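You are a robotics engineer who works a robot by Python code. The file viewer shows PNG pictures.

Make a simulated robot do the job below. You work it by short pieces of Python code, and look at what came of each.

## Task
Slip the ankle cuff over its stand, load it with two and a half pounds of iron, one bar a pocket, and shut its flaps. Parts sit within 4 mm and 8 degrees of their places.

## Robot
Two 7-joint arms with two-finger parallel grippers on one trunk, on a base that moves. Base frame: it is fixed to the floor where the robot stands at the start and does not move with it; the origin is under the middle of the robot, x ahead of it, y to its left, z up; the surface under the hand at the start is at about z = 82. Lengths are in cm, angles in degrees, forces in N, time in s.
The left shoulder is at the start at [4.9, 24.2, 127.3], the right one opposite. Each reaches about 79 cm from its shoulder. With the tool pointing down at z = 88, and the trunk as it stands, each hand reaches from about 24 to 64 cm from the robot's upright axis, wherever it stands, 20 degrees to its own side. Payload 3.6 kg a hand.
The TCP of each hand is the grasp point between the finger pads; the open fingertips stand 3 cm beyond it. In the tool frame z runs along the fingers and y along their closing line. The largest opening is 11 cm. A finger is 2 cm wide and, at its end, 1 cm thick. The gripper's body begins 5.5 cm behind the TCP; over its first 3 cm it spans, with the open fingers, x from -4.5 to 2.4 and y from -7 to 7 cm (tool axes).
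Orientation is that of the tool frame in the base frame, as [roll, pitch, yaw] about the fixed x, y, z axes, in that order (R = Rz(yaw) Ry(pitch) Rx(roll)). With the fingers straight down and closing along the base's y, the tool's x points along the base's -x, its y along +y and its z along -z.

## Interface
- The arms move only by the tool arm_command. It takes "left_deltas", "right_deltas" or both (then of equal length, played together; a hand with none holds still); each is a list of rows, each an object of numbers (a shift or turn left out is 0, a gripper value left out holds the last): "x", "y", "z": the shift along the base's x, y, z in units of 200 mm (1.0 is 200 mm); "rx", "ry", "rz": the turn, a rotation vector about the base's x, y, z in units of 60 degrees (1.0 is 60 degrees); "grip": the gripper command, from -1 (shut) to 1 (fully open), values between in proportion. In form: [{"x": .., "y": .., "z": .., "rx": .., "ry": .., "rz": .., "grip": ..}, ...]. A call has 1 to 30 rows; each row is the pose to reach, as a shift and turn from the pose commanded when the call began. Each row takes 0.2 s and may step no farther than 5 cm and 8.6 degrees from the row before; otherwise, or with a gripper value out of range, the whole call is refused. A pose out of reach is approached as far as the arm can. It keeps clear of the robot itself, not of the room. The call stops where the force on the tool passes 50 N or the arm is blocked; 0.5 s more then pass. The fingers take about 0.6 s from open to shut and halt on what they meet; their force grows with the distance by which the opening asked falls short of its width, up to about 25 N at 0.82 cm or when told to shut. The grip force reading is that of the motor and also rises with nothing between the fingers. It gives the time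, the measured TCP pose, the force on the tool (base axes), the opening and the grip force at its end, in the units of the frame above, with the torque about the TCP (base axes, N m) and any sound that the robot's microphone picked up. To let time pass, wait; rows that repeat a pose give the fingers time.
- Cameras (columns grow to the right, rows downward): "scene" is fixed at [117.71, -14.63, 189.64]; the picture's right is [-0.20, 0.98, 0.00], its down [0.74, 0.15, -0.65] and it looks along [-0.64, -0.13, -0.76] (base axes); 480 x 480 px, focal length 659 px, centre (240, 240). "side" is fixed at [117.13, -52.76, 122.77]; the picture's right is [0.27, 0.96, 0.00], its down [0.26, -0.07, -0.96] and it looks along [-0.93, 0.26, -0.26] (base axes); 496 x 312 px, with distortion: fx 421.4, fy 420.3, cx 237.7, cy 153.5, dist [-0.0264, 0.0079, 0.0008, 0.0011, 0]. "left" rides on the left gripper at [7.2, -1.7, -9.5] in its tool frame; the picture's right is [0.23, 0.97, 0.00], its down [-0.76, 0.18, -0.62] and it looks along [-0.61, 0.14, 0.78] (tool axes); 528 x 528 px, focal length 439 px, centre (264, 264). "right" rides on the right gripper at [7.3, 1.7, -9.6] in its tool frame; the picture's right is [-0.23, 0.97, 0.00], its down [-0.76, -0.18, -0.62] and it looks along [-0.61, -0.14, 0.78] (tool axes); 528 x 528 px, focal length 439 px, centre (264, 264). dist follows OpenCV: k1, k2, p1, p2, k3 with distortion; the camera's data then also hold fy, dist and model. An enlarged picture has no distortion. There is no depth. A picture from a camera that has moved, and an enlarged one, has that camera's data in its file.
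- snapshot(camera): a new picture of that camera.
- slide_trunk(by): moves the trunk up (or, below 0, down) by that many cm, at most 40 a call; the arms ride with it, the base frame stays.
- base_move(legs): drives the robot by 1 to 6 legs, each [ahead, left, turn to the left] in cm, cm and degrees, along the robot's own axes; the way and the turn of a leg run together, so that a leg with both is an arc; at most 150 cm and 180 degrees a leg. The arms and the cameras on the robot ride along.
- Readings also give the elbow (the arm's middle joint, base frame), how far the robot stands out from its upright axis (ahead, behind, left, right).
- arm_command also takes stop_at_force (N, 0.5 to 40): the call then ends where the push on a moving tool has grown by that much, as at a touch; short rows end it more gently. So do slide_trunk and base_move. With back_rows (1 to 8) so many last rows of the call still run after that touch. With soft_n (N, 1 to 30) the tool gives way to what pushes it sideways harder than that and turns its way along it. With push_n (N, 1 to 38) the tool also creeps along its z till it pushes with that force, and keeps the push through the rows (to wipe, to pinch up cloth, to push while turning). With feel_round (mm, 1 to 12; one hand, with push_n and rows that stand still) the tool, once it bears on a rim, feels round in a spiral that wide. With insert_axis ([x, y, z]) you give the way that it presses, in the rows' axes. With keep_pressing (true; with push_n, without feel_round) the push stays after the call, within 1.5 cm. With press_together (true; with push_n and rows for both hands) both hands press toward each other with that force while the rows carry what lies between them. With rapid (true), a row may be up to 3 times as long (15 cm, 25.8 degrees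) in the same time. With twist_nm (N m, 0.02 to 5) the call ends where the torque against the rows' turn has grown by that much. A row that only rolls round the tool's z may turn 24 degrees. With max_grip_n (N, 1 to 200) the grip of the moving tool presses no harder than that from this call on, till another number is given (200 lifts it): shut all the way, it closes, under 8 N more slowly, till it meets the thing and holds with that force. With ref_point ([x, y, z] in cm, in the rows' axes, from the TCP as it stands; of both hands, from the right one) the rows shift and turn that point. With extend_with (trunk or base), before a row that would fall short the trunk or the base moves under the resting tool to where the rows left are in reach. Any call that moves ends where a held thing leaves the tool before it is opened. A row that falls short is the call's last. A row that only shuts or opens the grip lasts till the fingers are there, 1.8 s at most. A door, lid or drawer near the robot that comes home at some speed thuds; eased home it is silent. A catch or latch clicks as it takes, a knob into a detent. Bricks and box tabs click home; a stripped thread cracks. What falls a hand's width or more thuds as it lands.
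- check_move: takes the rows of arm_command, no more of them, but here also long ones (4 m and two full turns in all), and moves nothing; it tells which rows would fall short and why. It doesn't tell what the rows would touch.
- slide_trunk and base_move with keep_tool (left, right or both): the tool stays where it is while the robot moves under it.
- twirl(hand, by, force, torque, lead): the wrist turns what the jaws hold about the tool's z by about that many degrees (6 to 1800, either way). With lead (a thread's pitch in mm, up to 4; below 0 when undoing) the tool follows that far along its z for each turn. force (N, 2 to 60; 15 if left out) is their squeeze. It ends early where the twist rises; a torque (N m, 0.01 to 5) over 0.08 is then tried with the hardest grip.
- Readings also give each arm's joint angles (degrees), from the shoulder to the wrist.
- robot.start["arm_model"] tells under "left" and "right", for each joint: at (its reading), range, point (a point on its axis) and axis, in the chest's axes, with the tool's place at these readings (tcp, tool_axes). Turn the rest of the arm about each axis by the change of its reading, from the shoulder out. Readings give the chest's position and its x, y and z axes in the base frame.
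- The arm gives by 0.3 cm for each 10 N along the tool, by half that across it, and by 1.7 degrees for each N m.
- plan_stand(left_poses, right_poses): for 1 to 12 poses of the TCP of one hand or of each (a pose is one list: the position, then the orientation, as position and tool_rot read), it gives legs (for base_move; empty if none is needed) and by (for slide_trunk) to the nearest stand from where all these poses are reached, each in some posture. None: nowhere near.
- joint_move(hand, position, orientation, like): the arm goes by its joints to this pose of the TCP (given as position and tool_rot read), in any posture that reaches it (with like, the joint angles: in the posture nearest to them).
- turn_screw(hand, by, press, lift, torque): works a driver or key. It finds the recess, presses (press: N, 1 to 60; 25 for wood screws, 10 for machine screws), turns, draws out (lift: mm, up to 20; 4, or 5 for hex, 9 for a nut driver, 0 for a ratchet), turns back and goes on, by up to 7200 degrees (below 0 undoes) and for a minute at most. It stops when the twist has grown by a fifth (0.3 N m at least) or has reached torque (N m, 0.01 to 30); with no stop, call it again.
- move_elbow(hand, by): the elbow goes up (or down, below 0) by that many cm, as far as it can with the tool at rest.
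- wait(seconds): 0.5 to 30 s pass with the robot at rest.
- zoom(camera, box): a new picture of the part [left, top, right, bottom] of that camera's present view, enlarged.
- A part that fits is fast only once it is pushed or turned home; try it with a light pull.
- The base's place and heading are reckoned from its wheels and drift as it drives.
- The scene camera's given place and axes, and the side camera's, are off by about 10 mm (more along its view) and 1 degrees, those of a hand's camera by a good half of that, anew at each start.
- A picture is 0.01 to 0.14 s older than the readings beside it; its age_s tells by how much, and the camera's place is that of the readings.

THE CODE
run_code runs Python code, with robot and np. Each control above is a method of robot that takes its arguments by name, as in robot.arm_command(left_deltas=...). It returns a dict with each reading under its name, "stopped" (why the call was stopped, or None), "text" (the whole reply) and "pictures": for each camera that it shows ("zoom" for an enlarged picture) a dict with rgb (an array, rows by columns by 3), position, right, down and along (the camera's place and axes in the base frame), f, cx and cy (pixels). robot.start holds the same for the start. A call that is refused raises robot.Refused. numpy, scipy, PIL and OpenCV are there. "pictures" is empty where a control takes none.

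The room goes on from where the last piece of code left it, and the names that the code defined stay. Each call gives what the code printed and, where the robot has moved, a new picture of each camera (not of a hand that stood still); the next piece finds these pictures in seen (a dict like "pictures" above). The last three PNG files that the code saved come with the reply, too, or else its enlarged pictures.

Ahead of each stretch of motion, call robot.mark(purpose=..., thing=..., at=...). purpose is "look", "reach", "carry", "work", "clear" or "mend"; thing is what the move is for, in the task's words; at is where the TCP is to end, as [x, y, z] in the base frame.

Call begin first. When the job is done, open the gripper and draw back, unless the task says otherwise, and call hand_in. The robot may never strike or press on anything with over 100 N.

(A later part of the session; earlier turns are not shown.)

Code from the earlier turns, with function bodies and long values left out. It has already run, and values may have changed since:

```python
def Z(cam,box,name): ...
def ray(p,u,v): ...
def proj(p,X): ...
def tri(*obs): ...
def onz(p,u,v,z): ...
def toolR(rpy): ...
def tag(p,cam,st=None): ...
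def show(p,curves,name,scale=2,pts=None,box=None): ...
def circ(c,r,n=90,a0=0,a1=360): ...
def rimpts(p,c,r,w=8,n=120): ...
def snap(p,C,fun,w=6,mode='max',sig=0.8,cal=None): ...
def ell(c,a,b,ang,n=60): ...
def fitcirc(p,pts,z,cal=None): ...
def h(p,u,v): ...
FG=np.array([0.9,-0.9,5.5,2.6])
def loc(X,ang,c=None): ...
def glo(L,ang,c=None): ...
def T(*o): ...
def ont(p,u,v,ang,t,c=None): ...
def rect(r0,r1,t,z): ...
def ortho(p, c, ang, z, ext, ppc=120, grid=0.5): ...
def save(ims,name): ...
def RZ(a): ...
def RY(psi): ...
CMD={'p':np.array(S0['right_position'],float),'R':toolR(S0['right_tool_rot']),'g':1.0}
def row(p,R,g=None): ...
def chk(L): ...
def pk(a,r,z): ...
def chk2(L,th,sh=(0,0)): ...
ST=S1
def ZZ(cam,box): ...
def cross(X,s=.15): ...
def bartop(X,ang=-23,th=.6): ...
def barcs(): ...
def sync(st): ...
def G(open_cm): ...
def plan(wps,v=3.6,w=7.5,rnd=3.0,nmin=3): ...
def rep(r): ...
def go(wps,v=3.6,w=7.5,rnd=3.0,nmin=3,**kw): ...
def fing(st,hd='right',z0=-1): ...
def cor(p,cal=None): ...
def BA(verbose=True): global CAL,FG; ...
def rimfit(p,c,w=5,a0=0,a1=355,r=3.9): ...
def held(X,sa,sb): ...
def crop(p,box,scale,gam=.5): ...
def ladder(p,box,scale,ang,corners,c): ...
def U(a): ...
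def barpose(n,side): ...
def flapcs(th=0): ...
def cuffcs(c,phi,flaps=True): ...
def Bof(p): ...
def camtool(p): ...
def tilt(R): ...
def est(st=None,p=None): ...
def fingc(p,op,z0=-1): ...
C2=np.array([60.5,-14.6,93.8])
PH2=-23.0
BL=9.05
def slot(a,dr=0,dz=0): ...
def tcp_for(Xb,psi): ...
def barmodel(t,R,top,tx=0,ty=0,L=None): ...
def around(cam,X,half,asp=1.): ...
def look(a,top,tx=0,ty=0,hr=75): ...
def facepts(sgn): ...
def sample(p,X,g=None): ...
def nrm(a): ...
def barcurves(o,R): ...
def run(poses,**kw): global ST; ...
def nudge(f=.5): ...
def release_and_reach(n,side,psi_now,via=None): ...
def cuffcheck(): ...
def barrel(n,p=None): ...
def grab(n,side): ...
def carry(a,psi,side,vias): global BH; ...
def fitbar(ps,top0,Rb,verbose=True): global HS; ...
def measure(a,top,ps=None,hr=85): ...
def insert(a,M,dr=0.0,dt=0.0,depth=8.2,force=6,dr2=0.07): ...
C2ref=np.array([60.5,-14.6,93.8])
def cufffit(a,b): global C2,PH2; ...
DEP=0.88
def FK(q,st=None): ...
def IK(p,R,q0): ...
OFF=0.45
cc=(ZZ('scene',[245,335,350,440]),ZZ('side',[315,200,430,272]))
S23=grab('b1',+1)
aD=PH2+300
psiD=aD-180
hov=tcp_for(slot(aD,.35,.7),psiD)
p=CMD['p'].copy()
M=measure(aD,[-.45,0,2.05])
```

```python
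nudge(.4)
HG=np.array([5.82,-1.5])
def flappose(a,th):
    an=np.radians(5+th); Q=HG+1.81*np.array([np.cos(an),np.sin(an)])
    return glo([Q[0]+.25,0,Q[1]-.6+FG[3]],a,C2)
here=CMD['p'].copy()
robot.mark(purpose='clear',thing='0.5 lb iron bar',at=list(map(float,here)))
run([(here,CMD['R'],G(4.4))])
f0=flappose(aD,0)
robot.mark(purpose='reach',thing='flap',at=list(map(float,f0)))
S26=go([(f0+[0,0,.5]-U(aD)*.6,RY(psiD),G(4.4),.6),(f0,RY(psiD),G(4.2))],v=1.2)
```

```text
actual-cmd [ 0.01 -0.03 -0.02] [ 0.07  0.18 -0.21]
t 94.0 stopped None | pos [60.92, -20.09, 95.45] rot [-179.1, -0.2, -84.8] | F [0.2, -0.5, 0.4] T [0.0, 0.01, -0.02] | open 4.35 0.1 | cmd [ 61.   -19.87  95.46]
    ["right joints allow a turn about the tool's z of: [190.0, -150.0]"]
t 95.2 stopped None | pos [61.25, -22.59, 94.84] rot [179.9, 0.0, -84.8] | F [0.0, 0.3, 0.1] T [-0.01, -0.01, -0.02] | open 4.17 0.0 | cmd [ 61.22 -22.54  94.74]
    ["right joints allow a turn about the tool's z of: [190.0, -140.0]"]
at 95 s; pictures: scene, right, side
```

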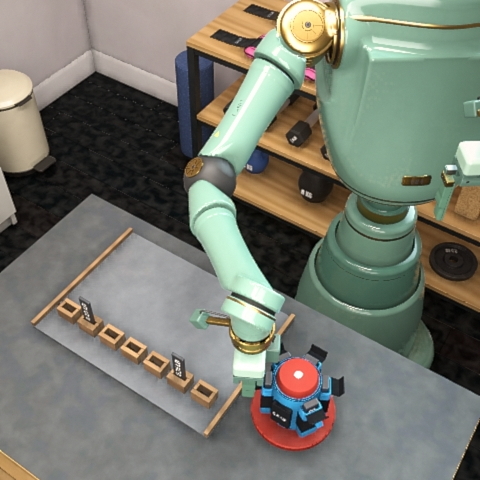

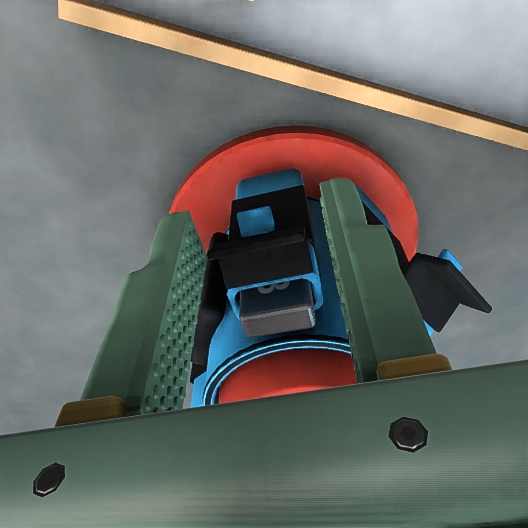

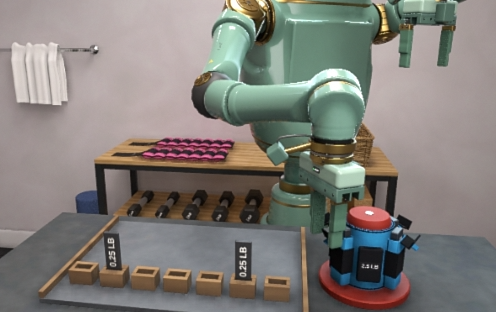

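```python
g1=ZZ('right',[160,150,380,370]);g2=ZZ('side',[295,195,410,267])
cs=[glo(flapcs(),aD,C2),glo(rect(4.07,5.48,1.39,-1.5),aD,C2)]+fingc(g1,4.17)
show(g1,cs,'a1');show(g2,cs,'a2')
t,R=camtool(g1);print(loc(t,aD,C2),loc(CMD['p'],aD,C2),loc(ST['right_position'],aD,C2))
```

```text
[7.91 0.08 0.86] [ 7.87 -0.    0.94] [7.93 0.02 1.04]
at 95 s; pictures: a1.png, a2.png
```

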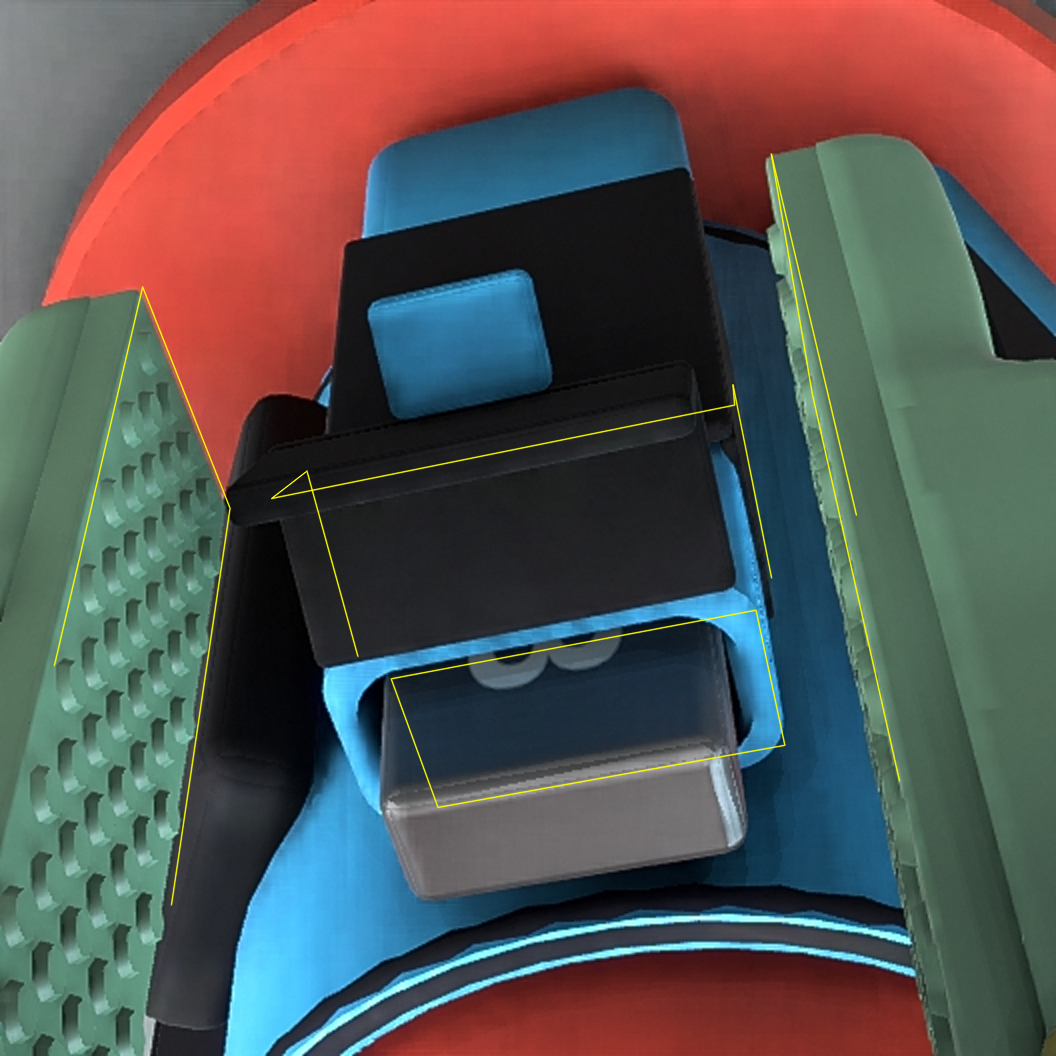

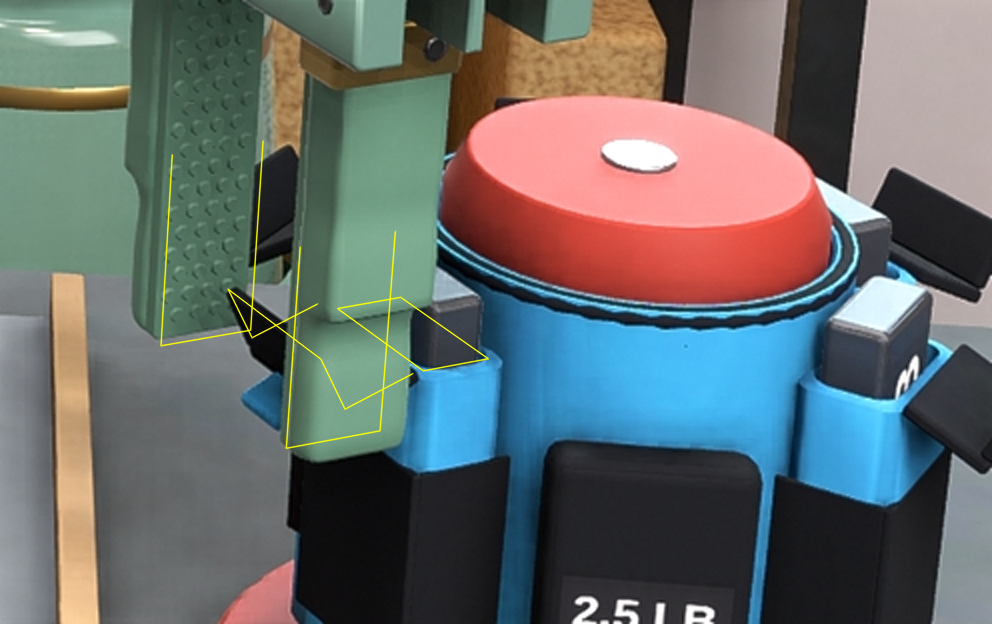

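```python
def fold(a,psi,dt=0.0,end=122,n=10,gn=2.5):
    off=U(a+90)*dt
    robot.mark(purpose='work',thing='flap',at=list(map(float,flappose(a,end)+off)))
    r=run([(flappose(a,0)+off,RY(psi),G(3.7)),(flappose(a,0)+off,RY(psi),-1.0)],max_grip_n=gn)
    assert 2.8<r['right_opening']<3.5,r['right_opening']
    s=np.linspace(0,1,n+1)[1:]; s=.5*s+.5*(1-np.cos(np.pi*s))/2
    return run([(flappose(a,end*x)+off,RY(psi),-1.0) for x in s],stop_at_force=9)
S27=fold(aD,psiD,dt=0.15)
```

```text
t 96.8 stopped None | pos [61.33, -22.55, 94.78] rot [179.8, 0.1, -84.8] | F [1.8, 0.5, 0.1] T [-0.01, -0.05, -0.01] | open 3.17 2.8 | cmd [ 61.37 -22.52  94.74]
    ["right joints allow a turn about the tool's z of: [200.0, -140.0]"]
t 99.2 stopped None | pos [61.02, -19.75, 96.27] rot [179.9, -0.1, -84.7] | F [-0.3, -1.1, 3.6] T [-0.06, -0.02, 0.02] | open 3.21 3.5 | cmd [ 61.09 -19.65  96.02]
    ["right joints allow a turn about the tool's z of: [190.0, -150.0]"]
at 99 s; pictures: scene, right, side
```

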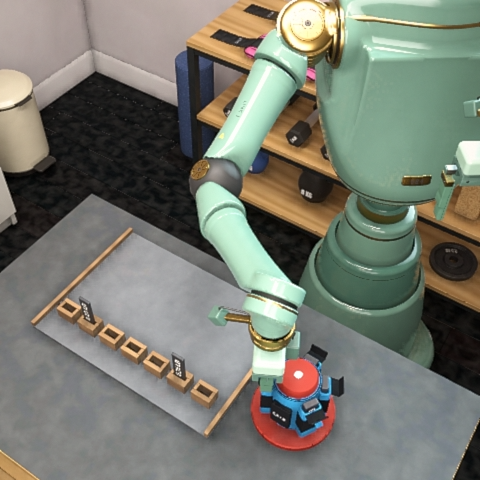

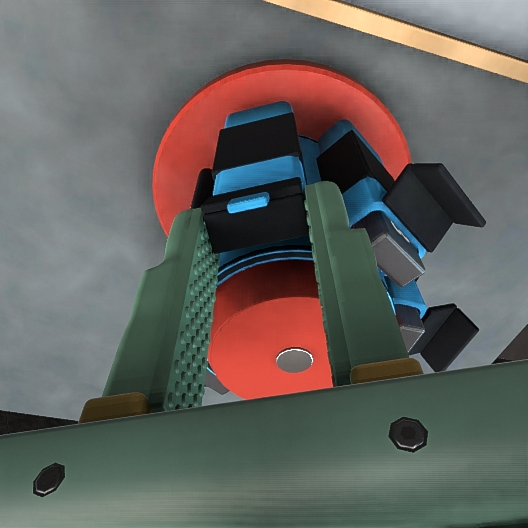

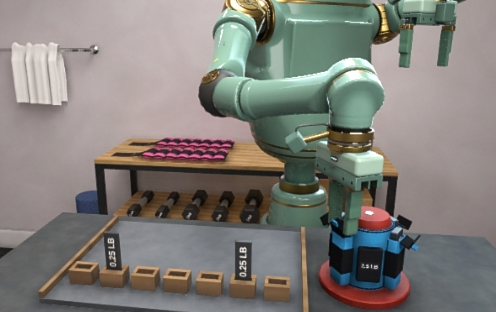

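```python
g1=ZZ('right',[170,120,350,300]);g2=ZZ('side',[310,200,393,252])
cs=[glo(flapcs(110),aD,C2),glo(rect(4.07,5.48,1.39,-1.5),aD,C2)]
def showg(p,cs,n,gam=.6):
    q=dict(p);q['rgb']=(255*(p['rgb']/255.)**gam).astype(np.uint8);show(q,cs,n)
showg(g1,cs,'a1');showg(g2,cs,'a2')
t,R=camtool(g1);print(loc(t,aD,C2),loc(CMD['p'],aD,C2),loc(ST['right_position'],aD,C2))
```

```text
[5.08 0.14 2.37] [4.98 0.15 2.22] [5.08 0.07 2.47]
at 99 s; pictures: a1.png, a2.png
```

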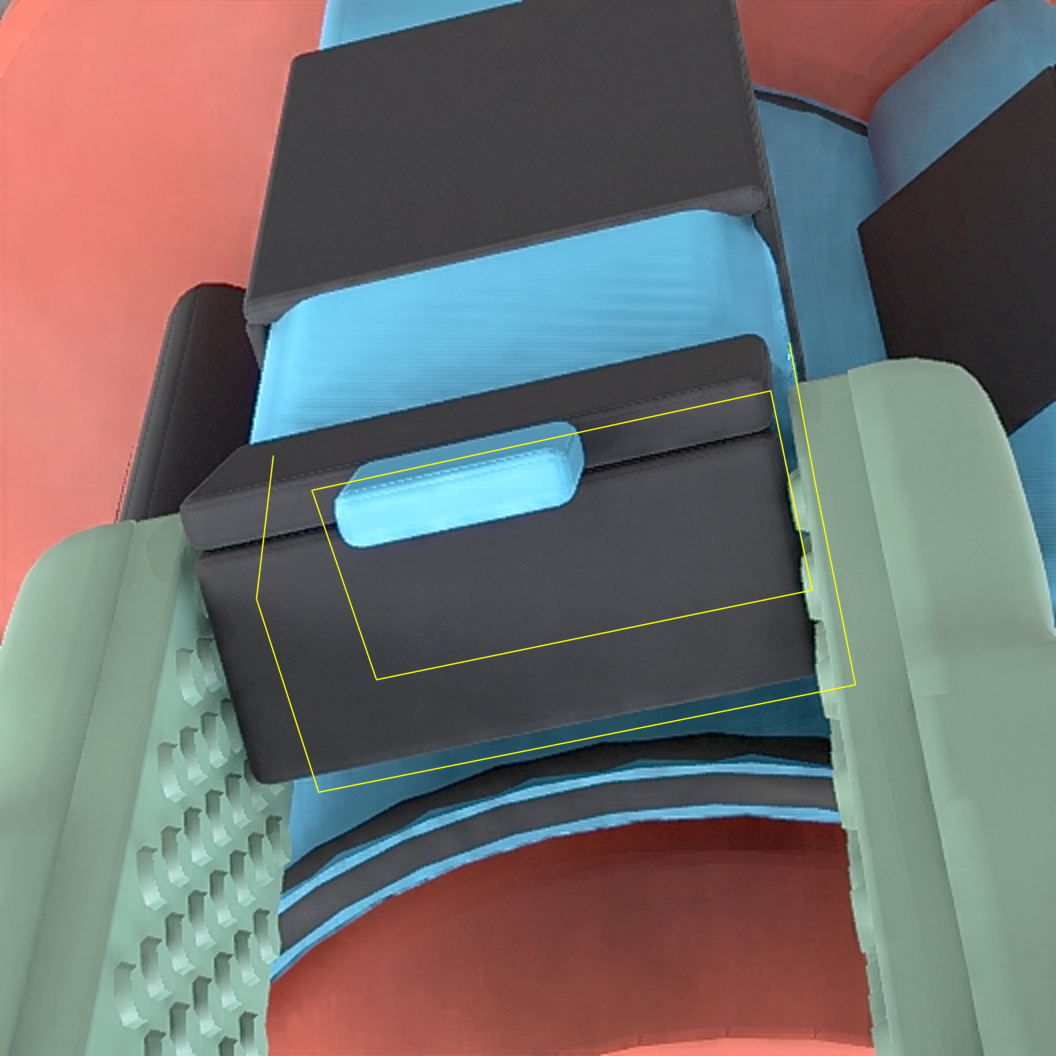

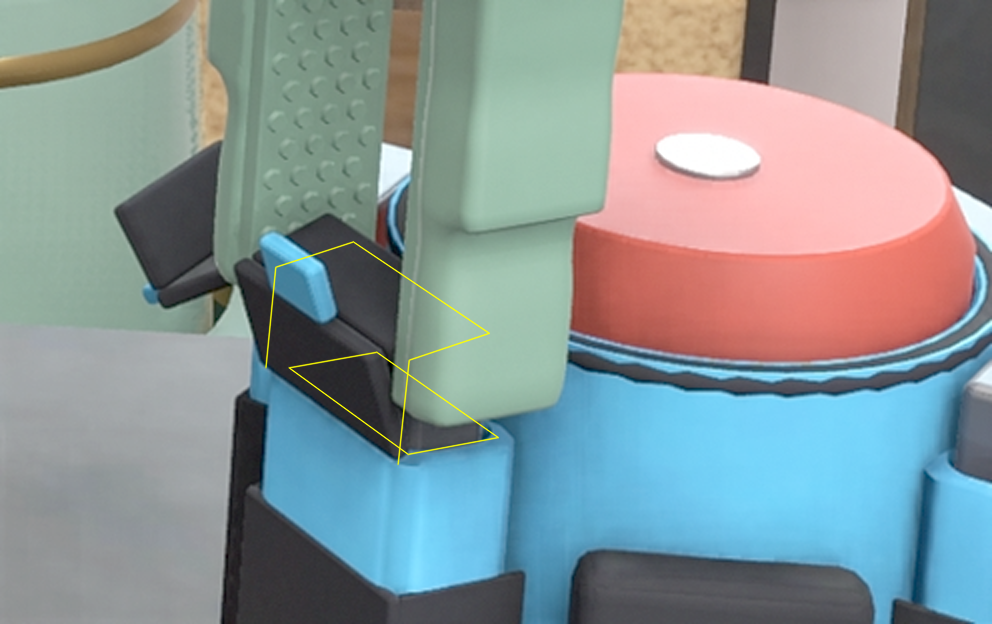

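```python
robot.mark(purpose='work',thing='flap',at=list(map(float,glo([6.8,.2,2.3],aD,C2))))
P=lambda r,z,t=.2: glo([r,t,z+FG[3]],aD,C2)
Rr=RY(psiD)
run([(CMD['p'],Rr,G(3.9))])
run([(P(5.7,-.6),Rr,G(3.9)),(P(7.0,-.6),Rr,G(3.9)),(P(7.85,-.6),Rr,G(3.9)),(P(8.0,-.6),Rr,G(3.9)),(P(8.0,-.6),Rr,G(1.9))],max_grip_n=200)
S28=run([(P(r,-.6),Rr,G(1.9)) for r in(7.7,7.45,7.25,7.1,6.95,6.8,6.65,6.5)],stop_at_force=4)
```

```text
t 100.3 stopped None | pos [61.14, -19.59, 96.07] rot [179.8, -0.2, -84.7] | F [0.1, -0.2, 1.5] T [0.01, 0.02, 0.01] | open 3.85 0.0 | cmd [ 61.09 -19.65  96.02]
    ["right joints allow a turn about the tool's z of: [190.0, -150.0]"]
t 101.9 stopped None | pos [61.44, -22.7, 96.2] rot [179.8, -0.1, -84.7] | F [0.6, 0.3, 0.3] T [0.02, 0.02, 0.04] | open 1.96 0.1 | cmd [ 61.43 -22.65  96.08]
    ["right joints allow a turn about the tool's z of: [190.0, -150.0]"]
t 103.9 stopped None | pos [61.34, -21.53, 96.09] rot [179.7, -0.4, -84.6] | F [0.6, -3.5, -0.8] T [-0.08, 0.01, 0.03] | open 1.94 0.0 | cmd [ 61.29 -21.15  96.08]
    ["right joints allow a turn about the tool's z of: [190.0, -150.0]", 'heard: click']
at 104 s; pictures: scene, right, side
```

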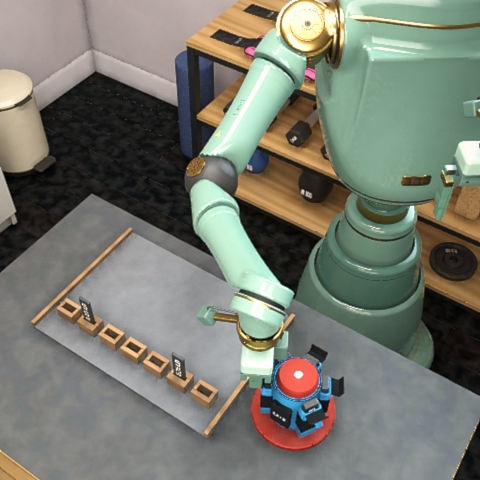

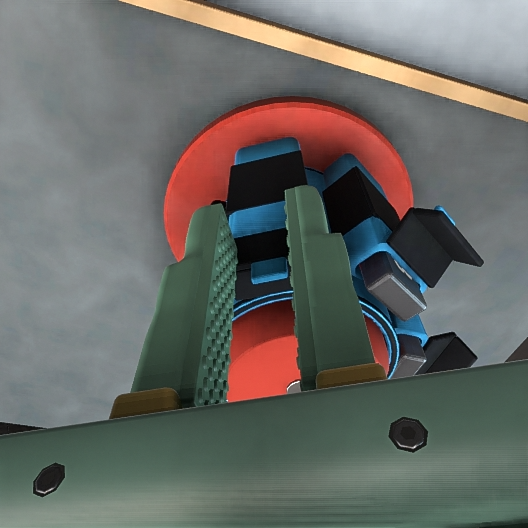

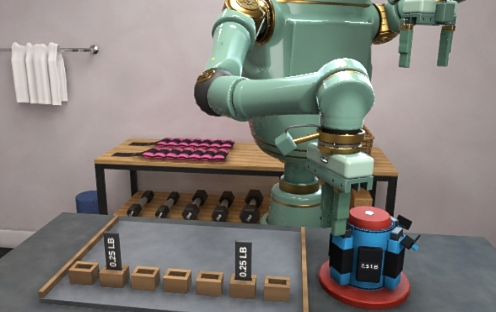

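```python
g1=ZZ('right',[170,150,350,330]);g2=ZZ('side',[310,200,393,252]);g3=ZZ('scene',[245,335,350,440]);g4=ZZ('side',[315,200,430,272])
x,sd,pts=rimfit(g3,C2,a0=-110,a1=110);print(x,sd)
cufffit(g3,g4)
aD=PH2+300
cs=[glo(flapcs(115),aD,C2),glo(rect(4.07,5.48,1.39,-1.5),aD,C2)]
showg(g1,cs,'a1');showg(g2,cs,'a2');show(g3,cuffcs(C2,PH2),'a3')
t,R=camtool(g1);print(loc(t,aD,C2),loc(CMD['p'],aD,C2),loc(ST['right_position'],aD,C2))
```

```text
[ 60.47 -14.73   3.88] 0.005270649579864603
cuff [ 60.45 -14.73  93.8 ] -24.749999999999783 [[-24.8    0.99]
 [-24.7    1.  ]]
[6.77 0.28 2.38] [6.47 0.25 2.28] [6.85 0.27 2.29]
at 104 s; pictures: a1.png, a2.png, a3.png
```

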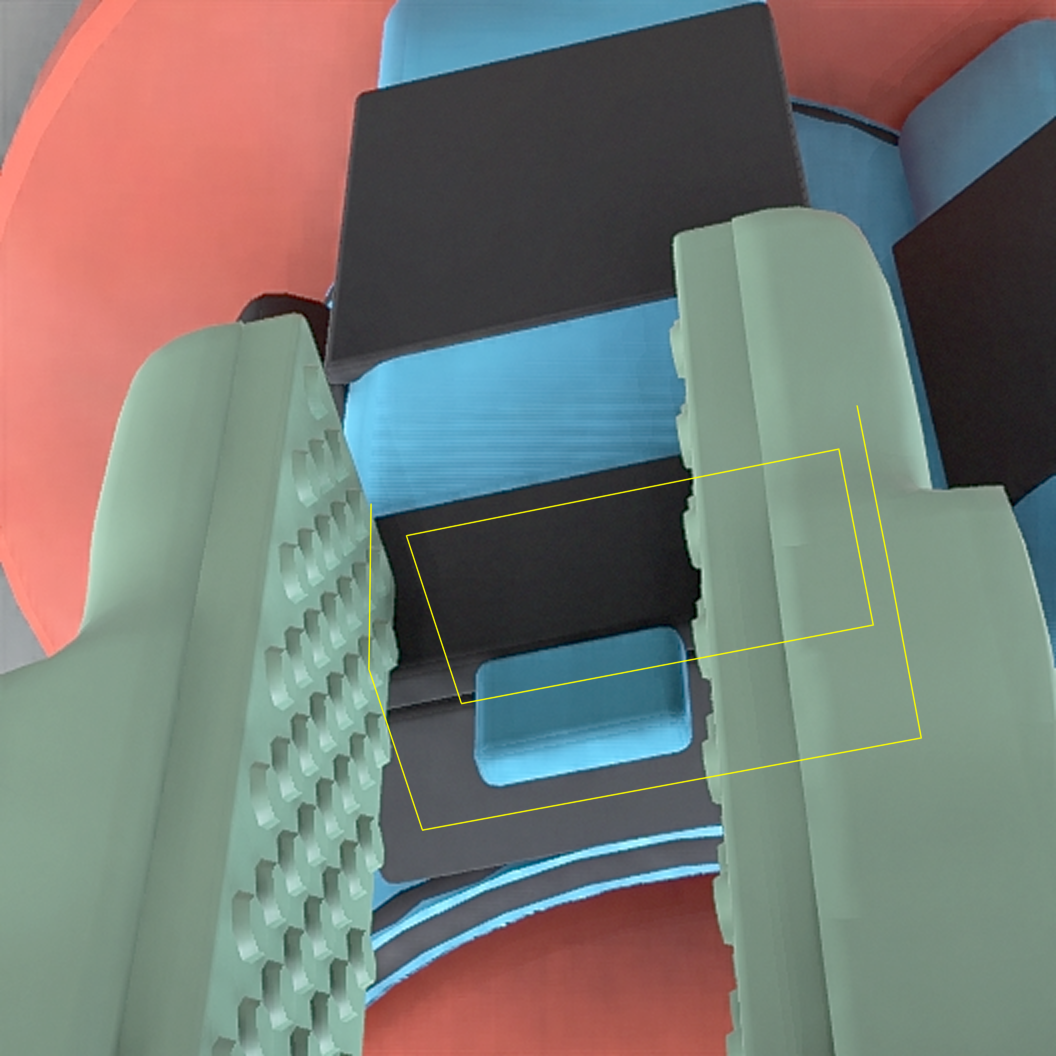

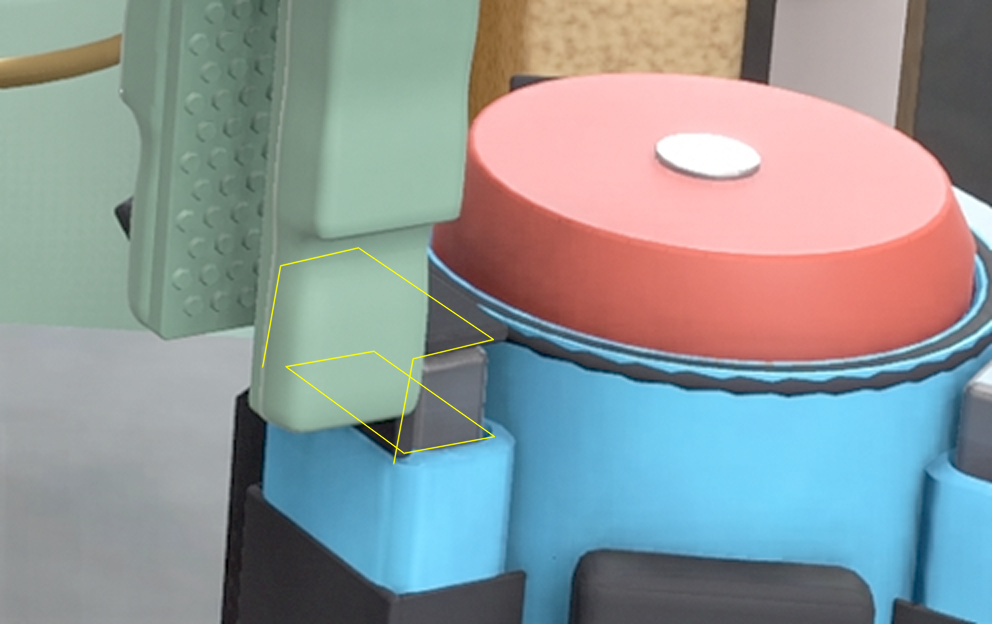

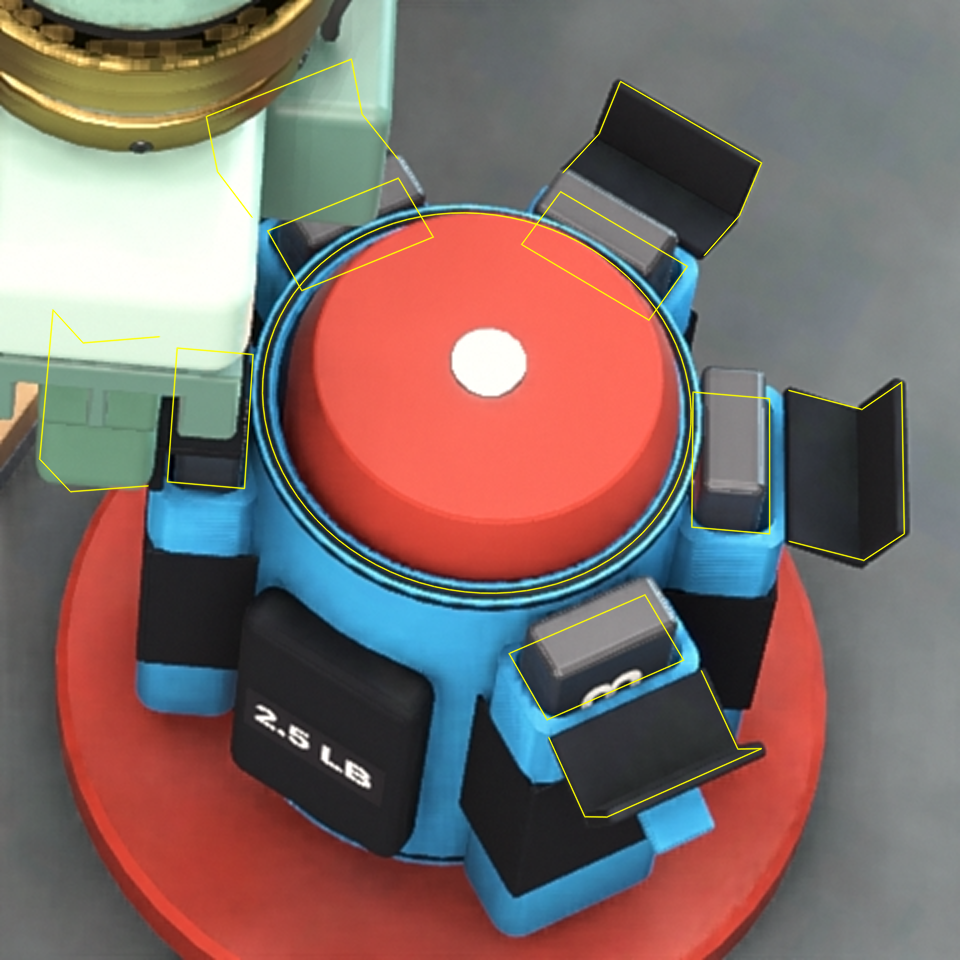

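```python
def edge(a,x,z,t=0): return glo([HG[0]+x+.98,t,HG[1]+z+FG[3]],a,C2)
aB=PH2+120
pre=edge(aB,2.62,-.45)
robot.mark(purpose='reach',thing='flap',at=list(map(float,pre)))
p=CMD['p'].copy(); psiB=aB
S29=go([(p+U(aD)*1.0+[0,0,.6],RY(psiB),G(1.9),.5),(np.r_[(p+U(aD)*.9)[:2],100.3],RY(psiB),G(1.9),2.2),(np.r_[(pre+U(aB)*.3)[:2],100.3],RY(psiB),G(1.9),2.6),(pre,RY(psiB),G(1.9))],v=2.6)
```

```text
t 107.5 stopped None | pos [59.59, -5.46, 94.97] rot [179.7, -0.2, -84.7] | F [-0.3, -0.1, 0.1] T [0.0, 0.01, -0.03] | open 1.95 0.1 | cmd [59.58 -5.35 94.73]
    ["right joints allow a turn about the tool's z of: [180.0, -160.0]"]
at 108 s; pictures: scene, right, side
```

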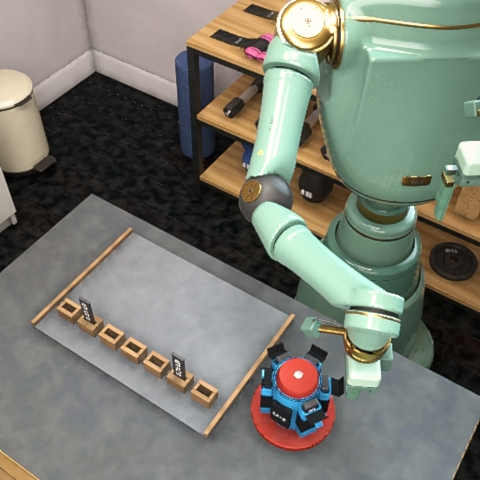

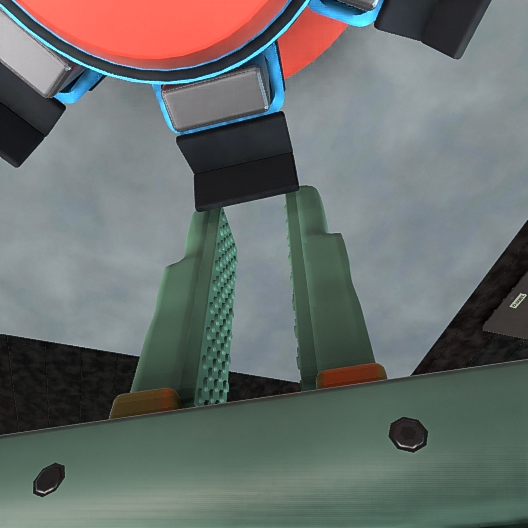

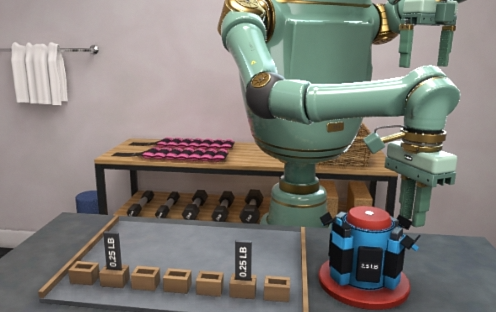

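```python
g1=ZZ('right',[130,40,350,260]);g3=ZZ('scene',[245,330,375,460]);g4=ZZ('side',[315,195,440,274])
cufffit(ZZ('scene',[245,335,350,440]),ZZ('side',[315,200,430,272]));aB=PH2+120
cs=[glo(flapcs(),aB,C2),glo(rect(4.07,5.48,1.39,-1.5),aB,C2)]+fingc(g1,1.95)
showg(g1,cs,'a1');showg(g4,cs,'a2',.75);showg(g3,cs,'a3',.8)
t,R=camtool(g1);print(loc(t,aB,C2),loc(CMD['p'],aB,C2),loc(ST['right_position'],aB,C2))
```

```text
cuff [ 60.46 -14.74  93.8 ] -24.799999999999784 [[-24.8   1. ]
 [-24.8   1. ]]
[ 9.24 -0.04  1.06] [9.43 0.02 0.93] [9.32 0.03 1.17]
at 108 s; pictures: a1.png, a2.png, a3.png
```

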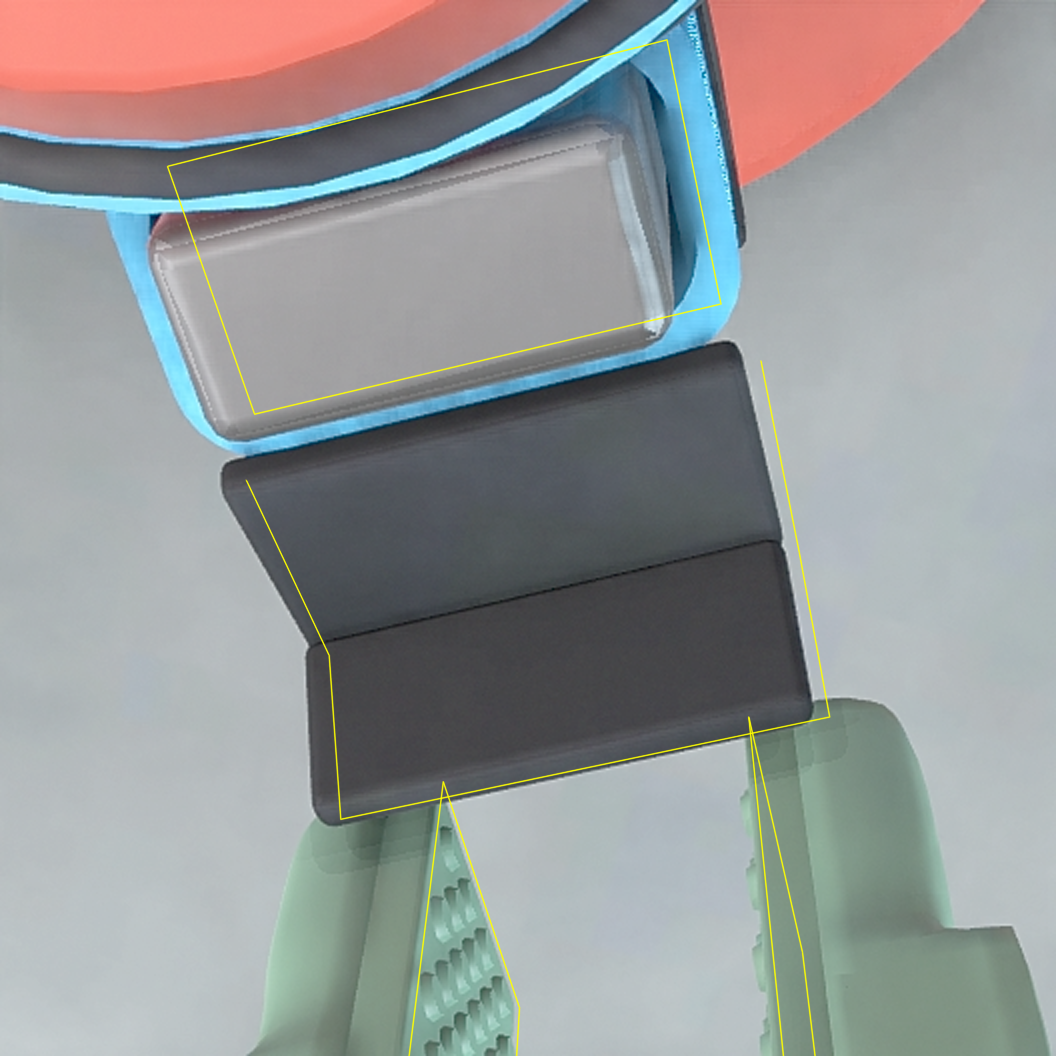

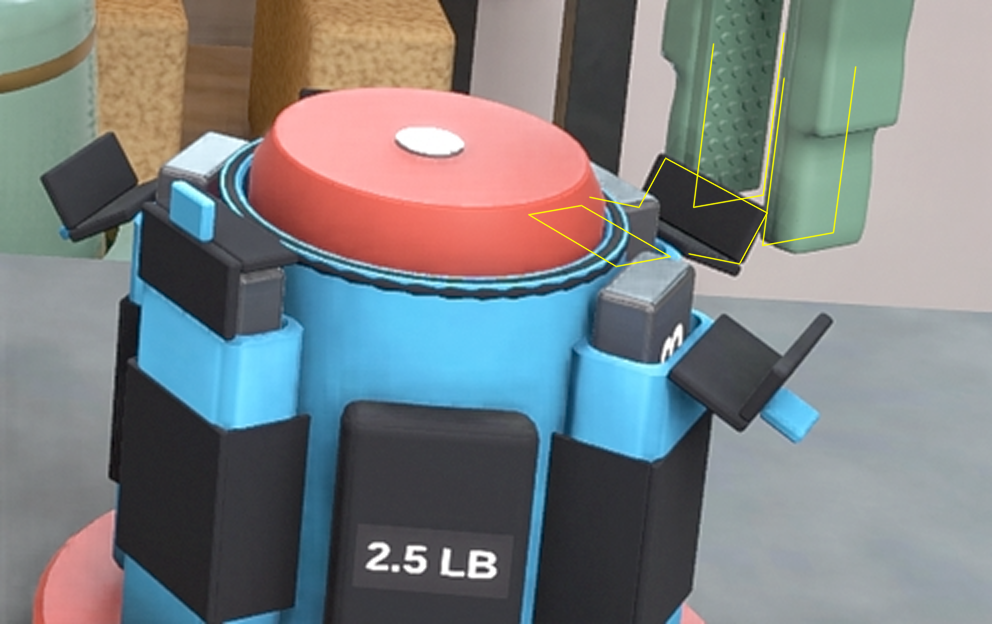

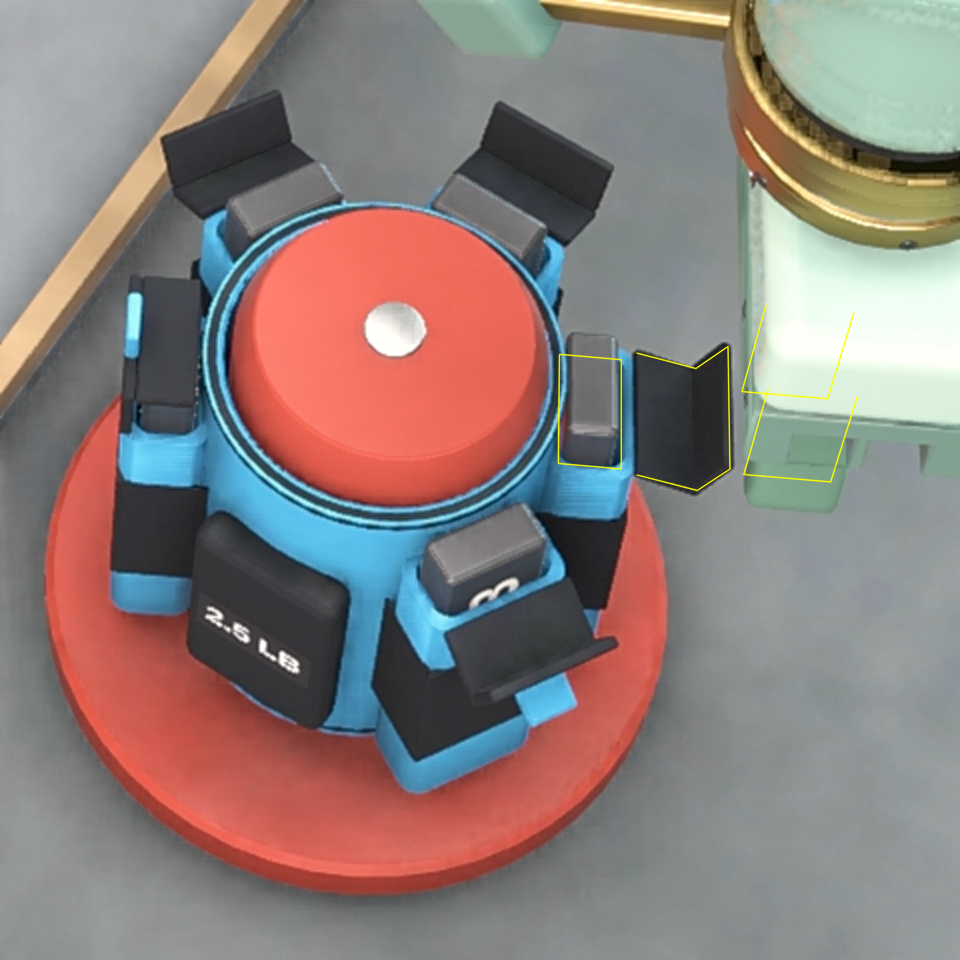

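```python
def trim(f=.7):
    t,R=camtool(seen['right']); e=(t+np.array(ST['right_position']))/2-CMD['p']; print('actual-cmd',e); CMD['p']=CMD['p']+f*e
def pol(r,a): return (r*np.cos(np.radians(a)),r*np.sin(np.radians(a)))
ARC=[(2.38,-.17),(2.13,.2),(1.9,.58),pol(1.88,30),pol(1.88,44),pol(1.9,58),pol(1.92,72),pol(1.94,86),pol(1.96,100),pol(1.97,112),pol(1.96,122),(-1.24,1.48),(-1.38,1.33),(-1.48,1.22)]
def sweep(a,psi,t=0,force=8):
    robot.mark(purpose='work',thing='flap',at=list(map(float,edge(a,-1.3,1.6,t))))
    return run([(edge(a,x,z,t),RY(psi),G(1.9)) for x,z in ARC],stop_at_force=force)
trim()
S30=sweep(aB,psiB,t=-.1)
```

```text
actual-cmd [ 0.04 -0.14  0.18]
t 110.7 stopped stopped in row 13 (right hand): the force on the tool changed by as much as was asked; the commanded pose now lies on the row's line, as far along as the tool got | pos [59.92, -8.69, 97.04] rot [-180.0, 0.0, -84.7] | F [1.8, 1.1, 2.5] T [0.0, -0.1, -0.02] | open 1.94 0.6 | cmd [60.01 -8.67 97.01]
    ["right joints allow a turn about the tool's z of: [180.0, -160.0]", 'heard: click', "stopped in row 13 (right hand): the force on the tool changed by as much as was asked; the commanded pose now lies on the row's line, as far along as the tool got"]
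at 111 s; pictures: scene, right, side
```

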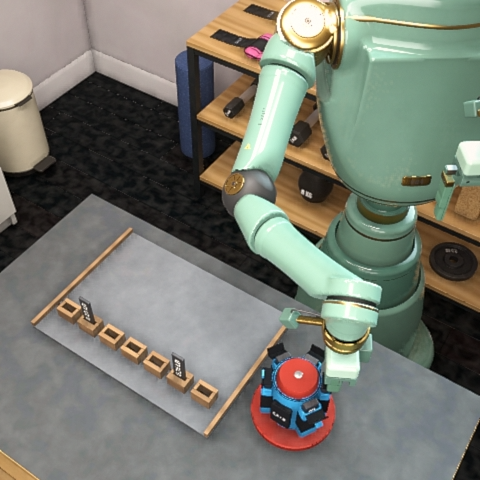

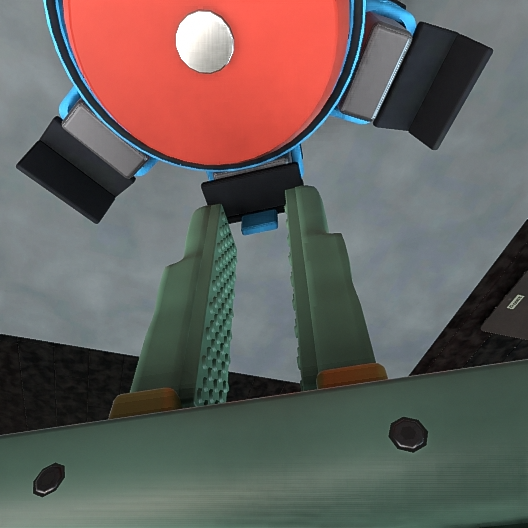

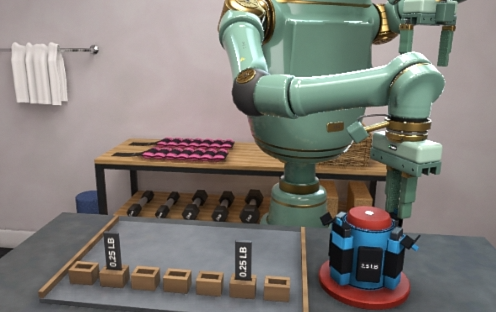

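```python
def toflap(a,psi,psi0,zup):
    pre=edge(a,2.7,-.45)
    robot.mark(purpose='reach',thing='flap',at=list(map(float,pre)))
    p=CMD['p'].copy()
    return go([(np.r_[p[:2],zup],RY(psi0),G(1.9),1.0),(np.r_[(pre+U(a)*.35)[:2],zup],RY(psi),G(1.9),2.4),(pre,RY(psi),G(1.9))],v=2.6)
aC=PH2+60
S31=toflap(aC,aC,psiB,99.6)
```

```text
t 114.3 stopped None | pos [68.11, -9.49, 94.9] rot [-179.9, 0.1, -144.7] | F [0.1, 0.2, -0.2] T [0.0, -0.03, -0.01] | open 1.95 0.1 | cmd [68.23 -9.26 94.73]
    ["right joints allow a turn about the tool's z of: [0.0, 0.0]"]
at 114 s; pictures: scene, right, side
```

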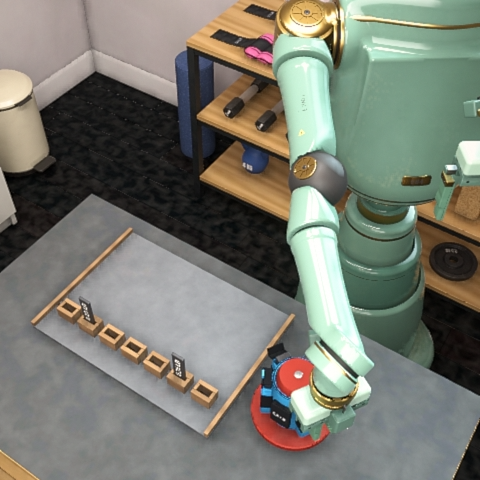

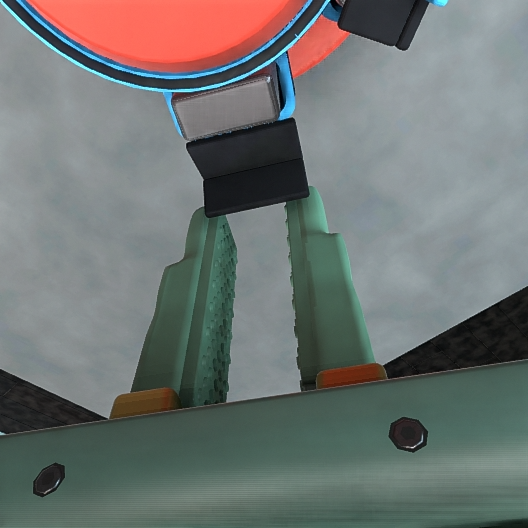

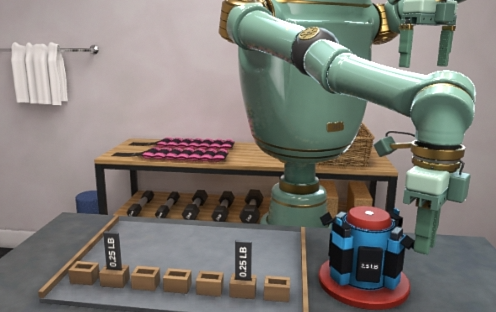

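```python
print(S31['right_joint angles'])
g1=ZZ('right',[130,40,350,260]);g4=ZZ('side',[315,195,450,280])
x,sd,pts=rimfit(ZZ('side',[315,200,430,272]),C2,a0=-130,a1=60,w=3);print(x[:2]-[60.44,-14.55]+C2ref[:2],C2)
cs=[glo(flapcs(),aC,C2),glo(rect(4.07,5.48,1.39,-1.5),aC,C2)]+fingc(g1,1.95)
showg(g1,cs,'a1');showg(g4,cs,'a2',.75)
t,R=camtool(g1);print(loc(t,aC,C2),loc(CMD['p'],aC,C2),loc(ST['right_position'],aC,C2))
```

```text
[78.7, 6.1, -55.7, 12.2, 84.6, -96.8, 11.9]
[ 60.48 -14.75] [ 60.46 -14.74  93.8 ]
[9.21 0.03 1.08] [9.5  0.   0.93] [ 9.27 -0.12  1.1 ]
at 114 s; pictures: a1.png, a2.png
```

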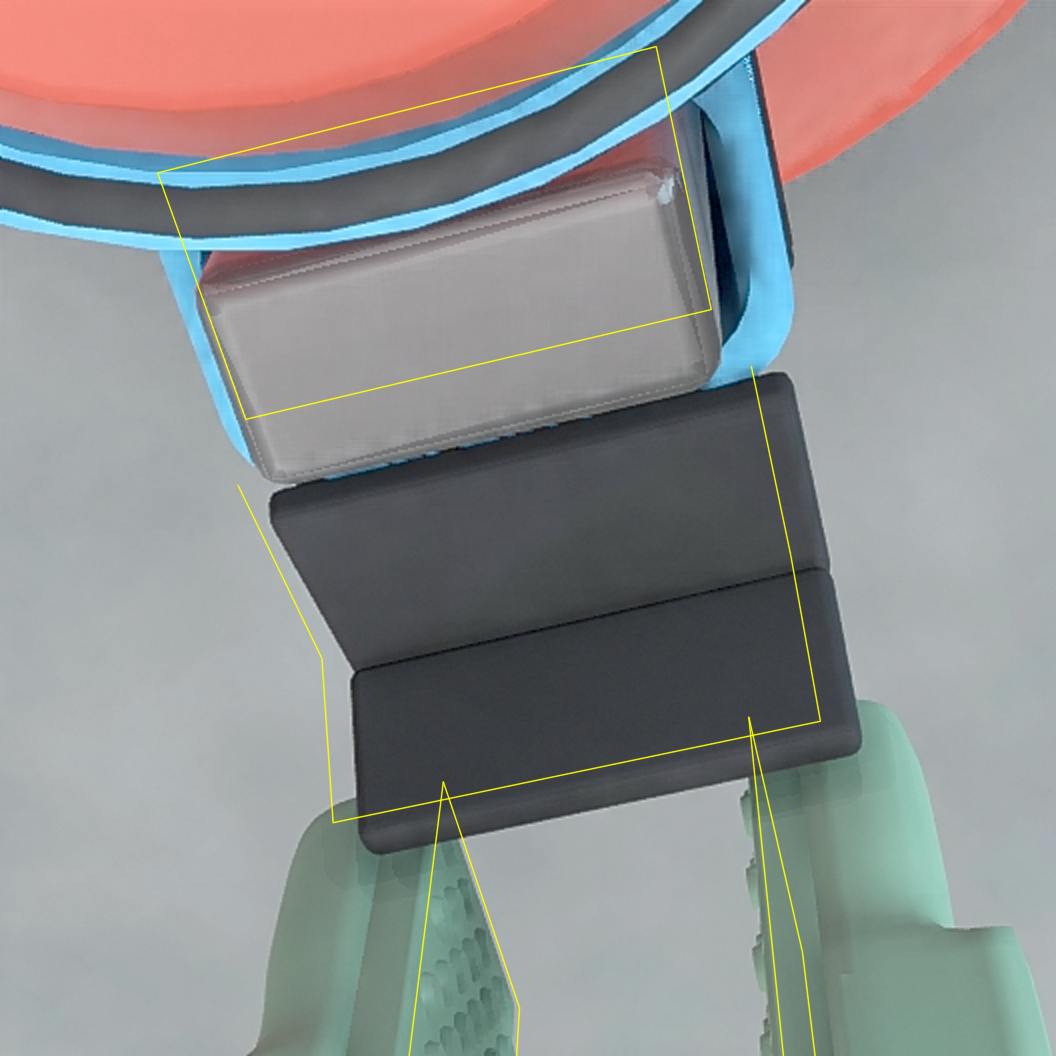

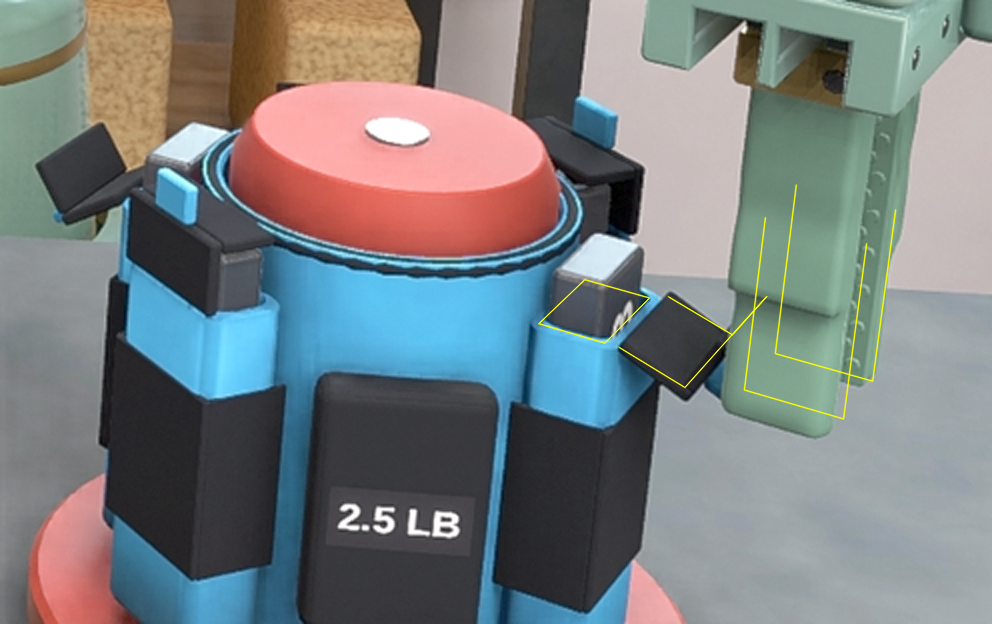

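```python
CMD['p']=CMD['p']+U(aC)*(-.2)+U(aC+90)*(-.15)+[0,0,.1]
def fixcmd(r,poses):
    # after a stop the commanded pose lies on the stopped row's line
    import re
    m=re.search(r'row (\d+)',r['stopped'] or '')
    if m:
        i=int(m.group(1))-1; a,b=poses[i-1],poses[i]; d=(b-a)/np.linalg.norm(b-a)
        CMD['p']=a+d*((np.array(r['right_position'])-a)@d)
def sweep(a,psi,t=0,force=7,arc=None):
    arc=arc or ARC
    robot.mark(purpose='work',thing='flap',at=list(map(float,edge(a,-1.0,1.75,t))))
    Ps=[edge(a,x,z,t) for x,z in arc]
    r=run([(p,RY(psi),G(1.9)) for p in Ps],stop_at_force=force); fixcmd(r,Ps); print(loc(r['right_position'],a,C2)-[HG[0]+.98,0,HG[1]+FG[3]]); return r
S32=sweep(aC,aC,t=0.0)
```

```text
t 117.2 stopped stopped in row 12 (right hand): the force on the tool changed by as much as was asked; the commanded pose now lies on the row's line, as far along as the tool got | pos [65.46, -11.28, 97.07] rot [180.0, 0.3, -144.9] | F [1.2, -0.4, -0.2] T [-0.02, 0.01, -0.01] | open 1.95 0.0 | cmd [ 65.44 -11.23  97.01]
    ["right joints allow a turn about the tool's z of: [140.0, -200.0]", 'heard: click', "stopped in row 12 (right hand): the force on the tool changed by as much as was asked; the commanded pose now lies on the row's line, as far along as the tool got"]
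[-0.72 -0.06  1.89]
at 117 s; pictures: scene, right, side
```

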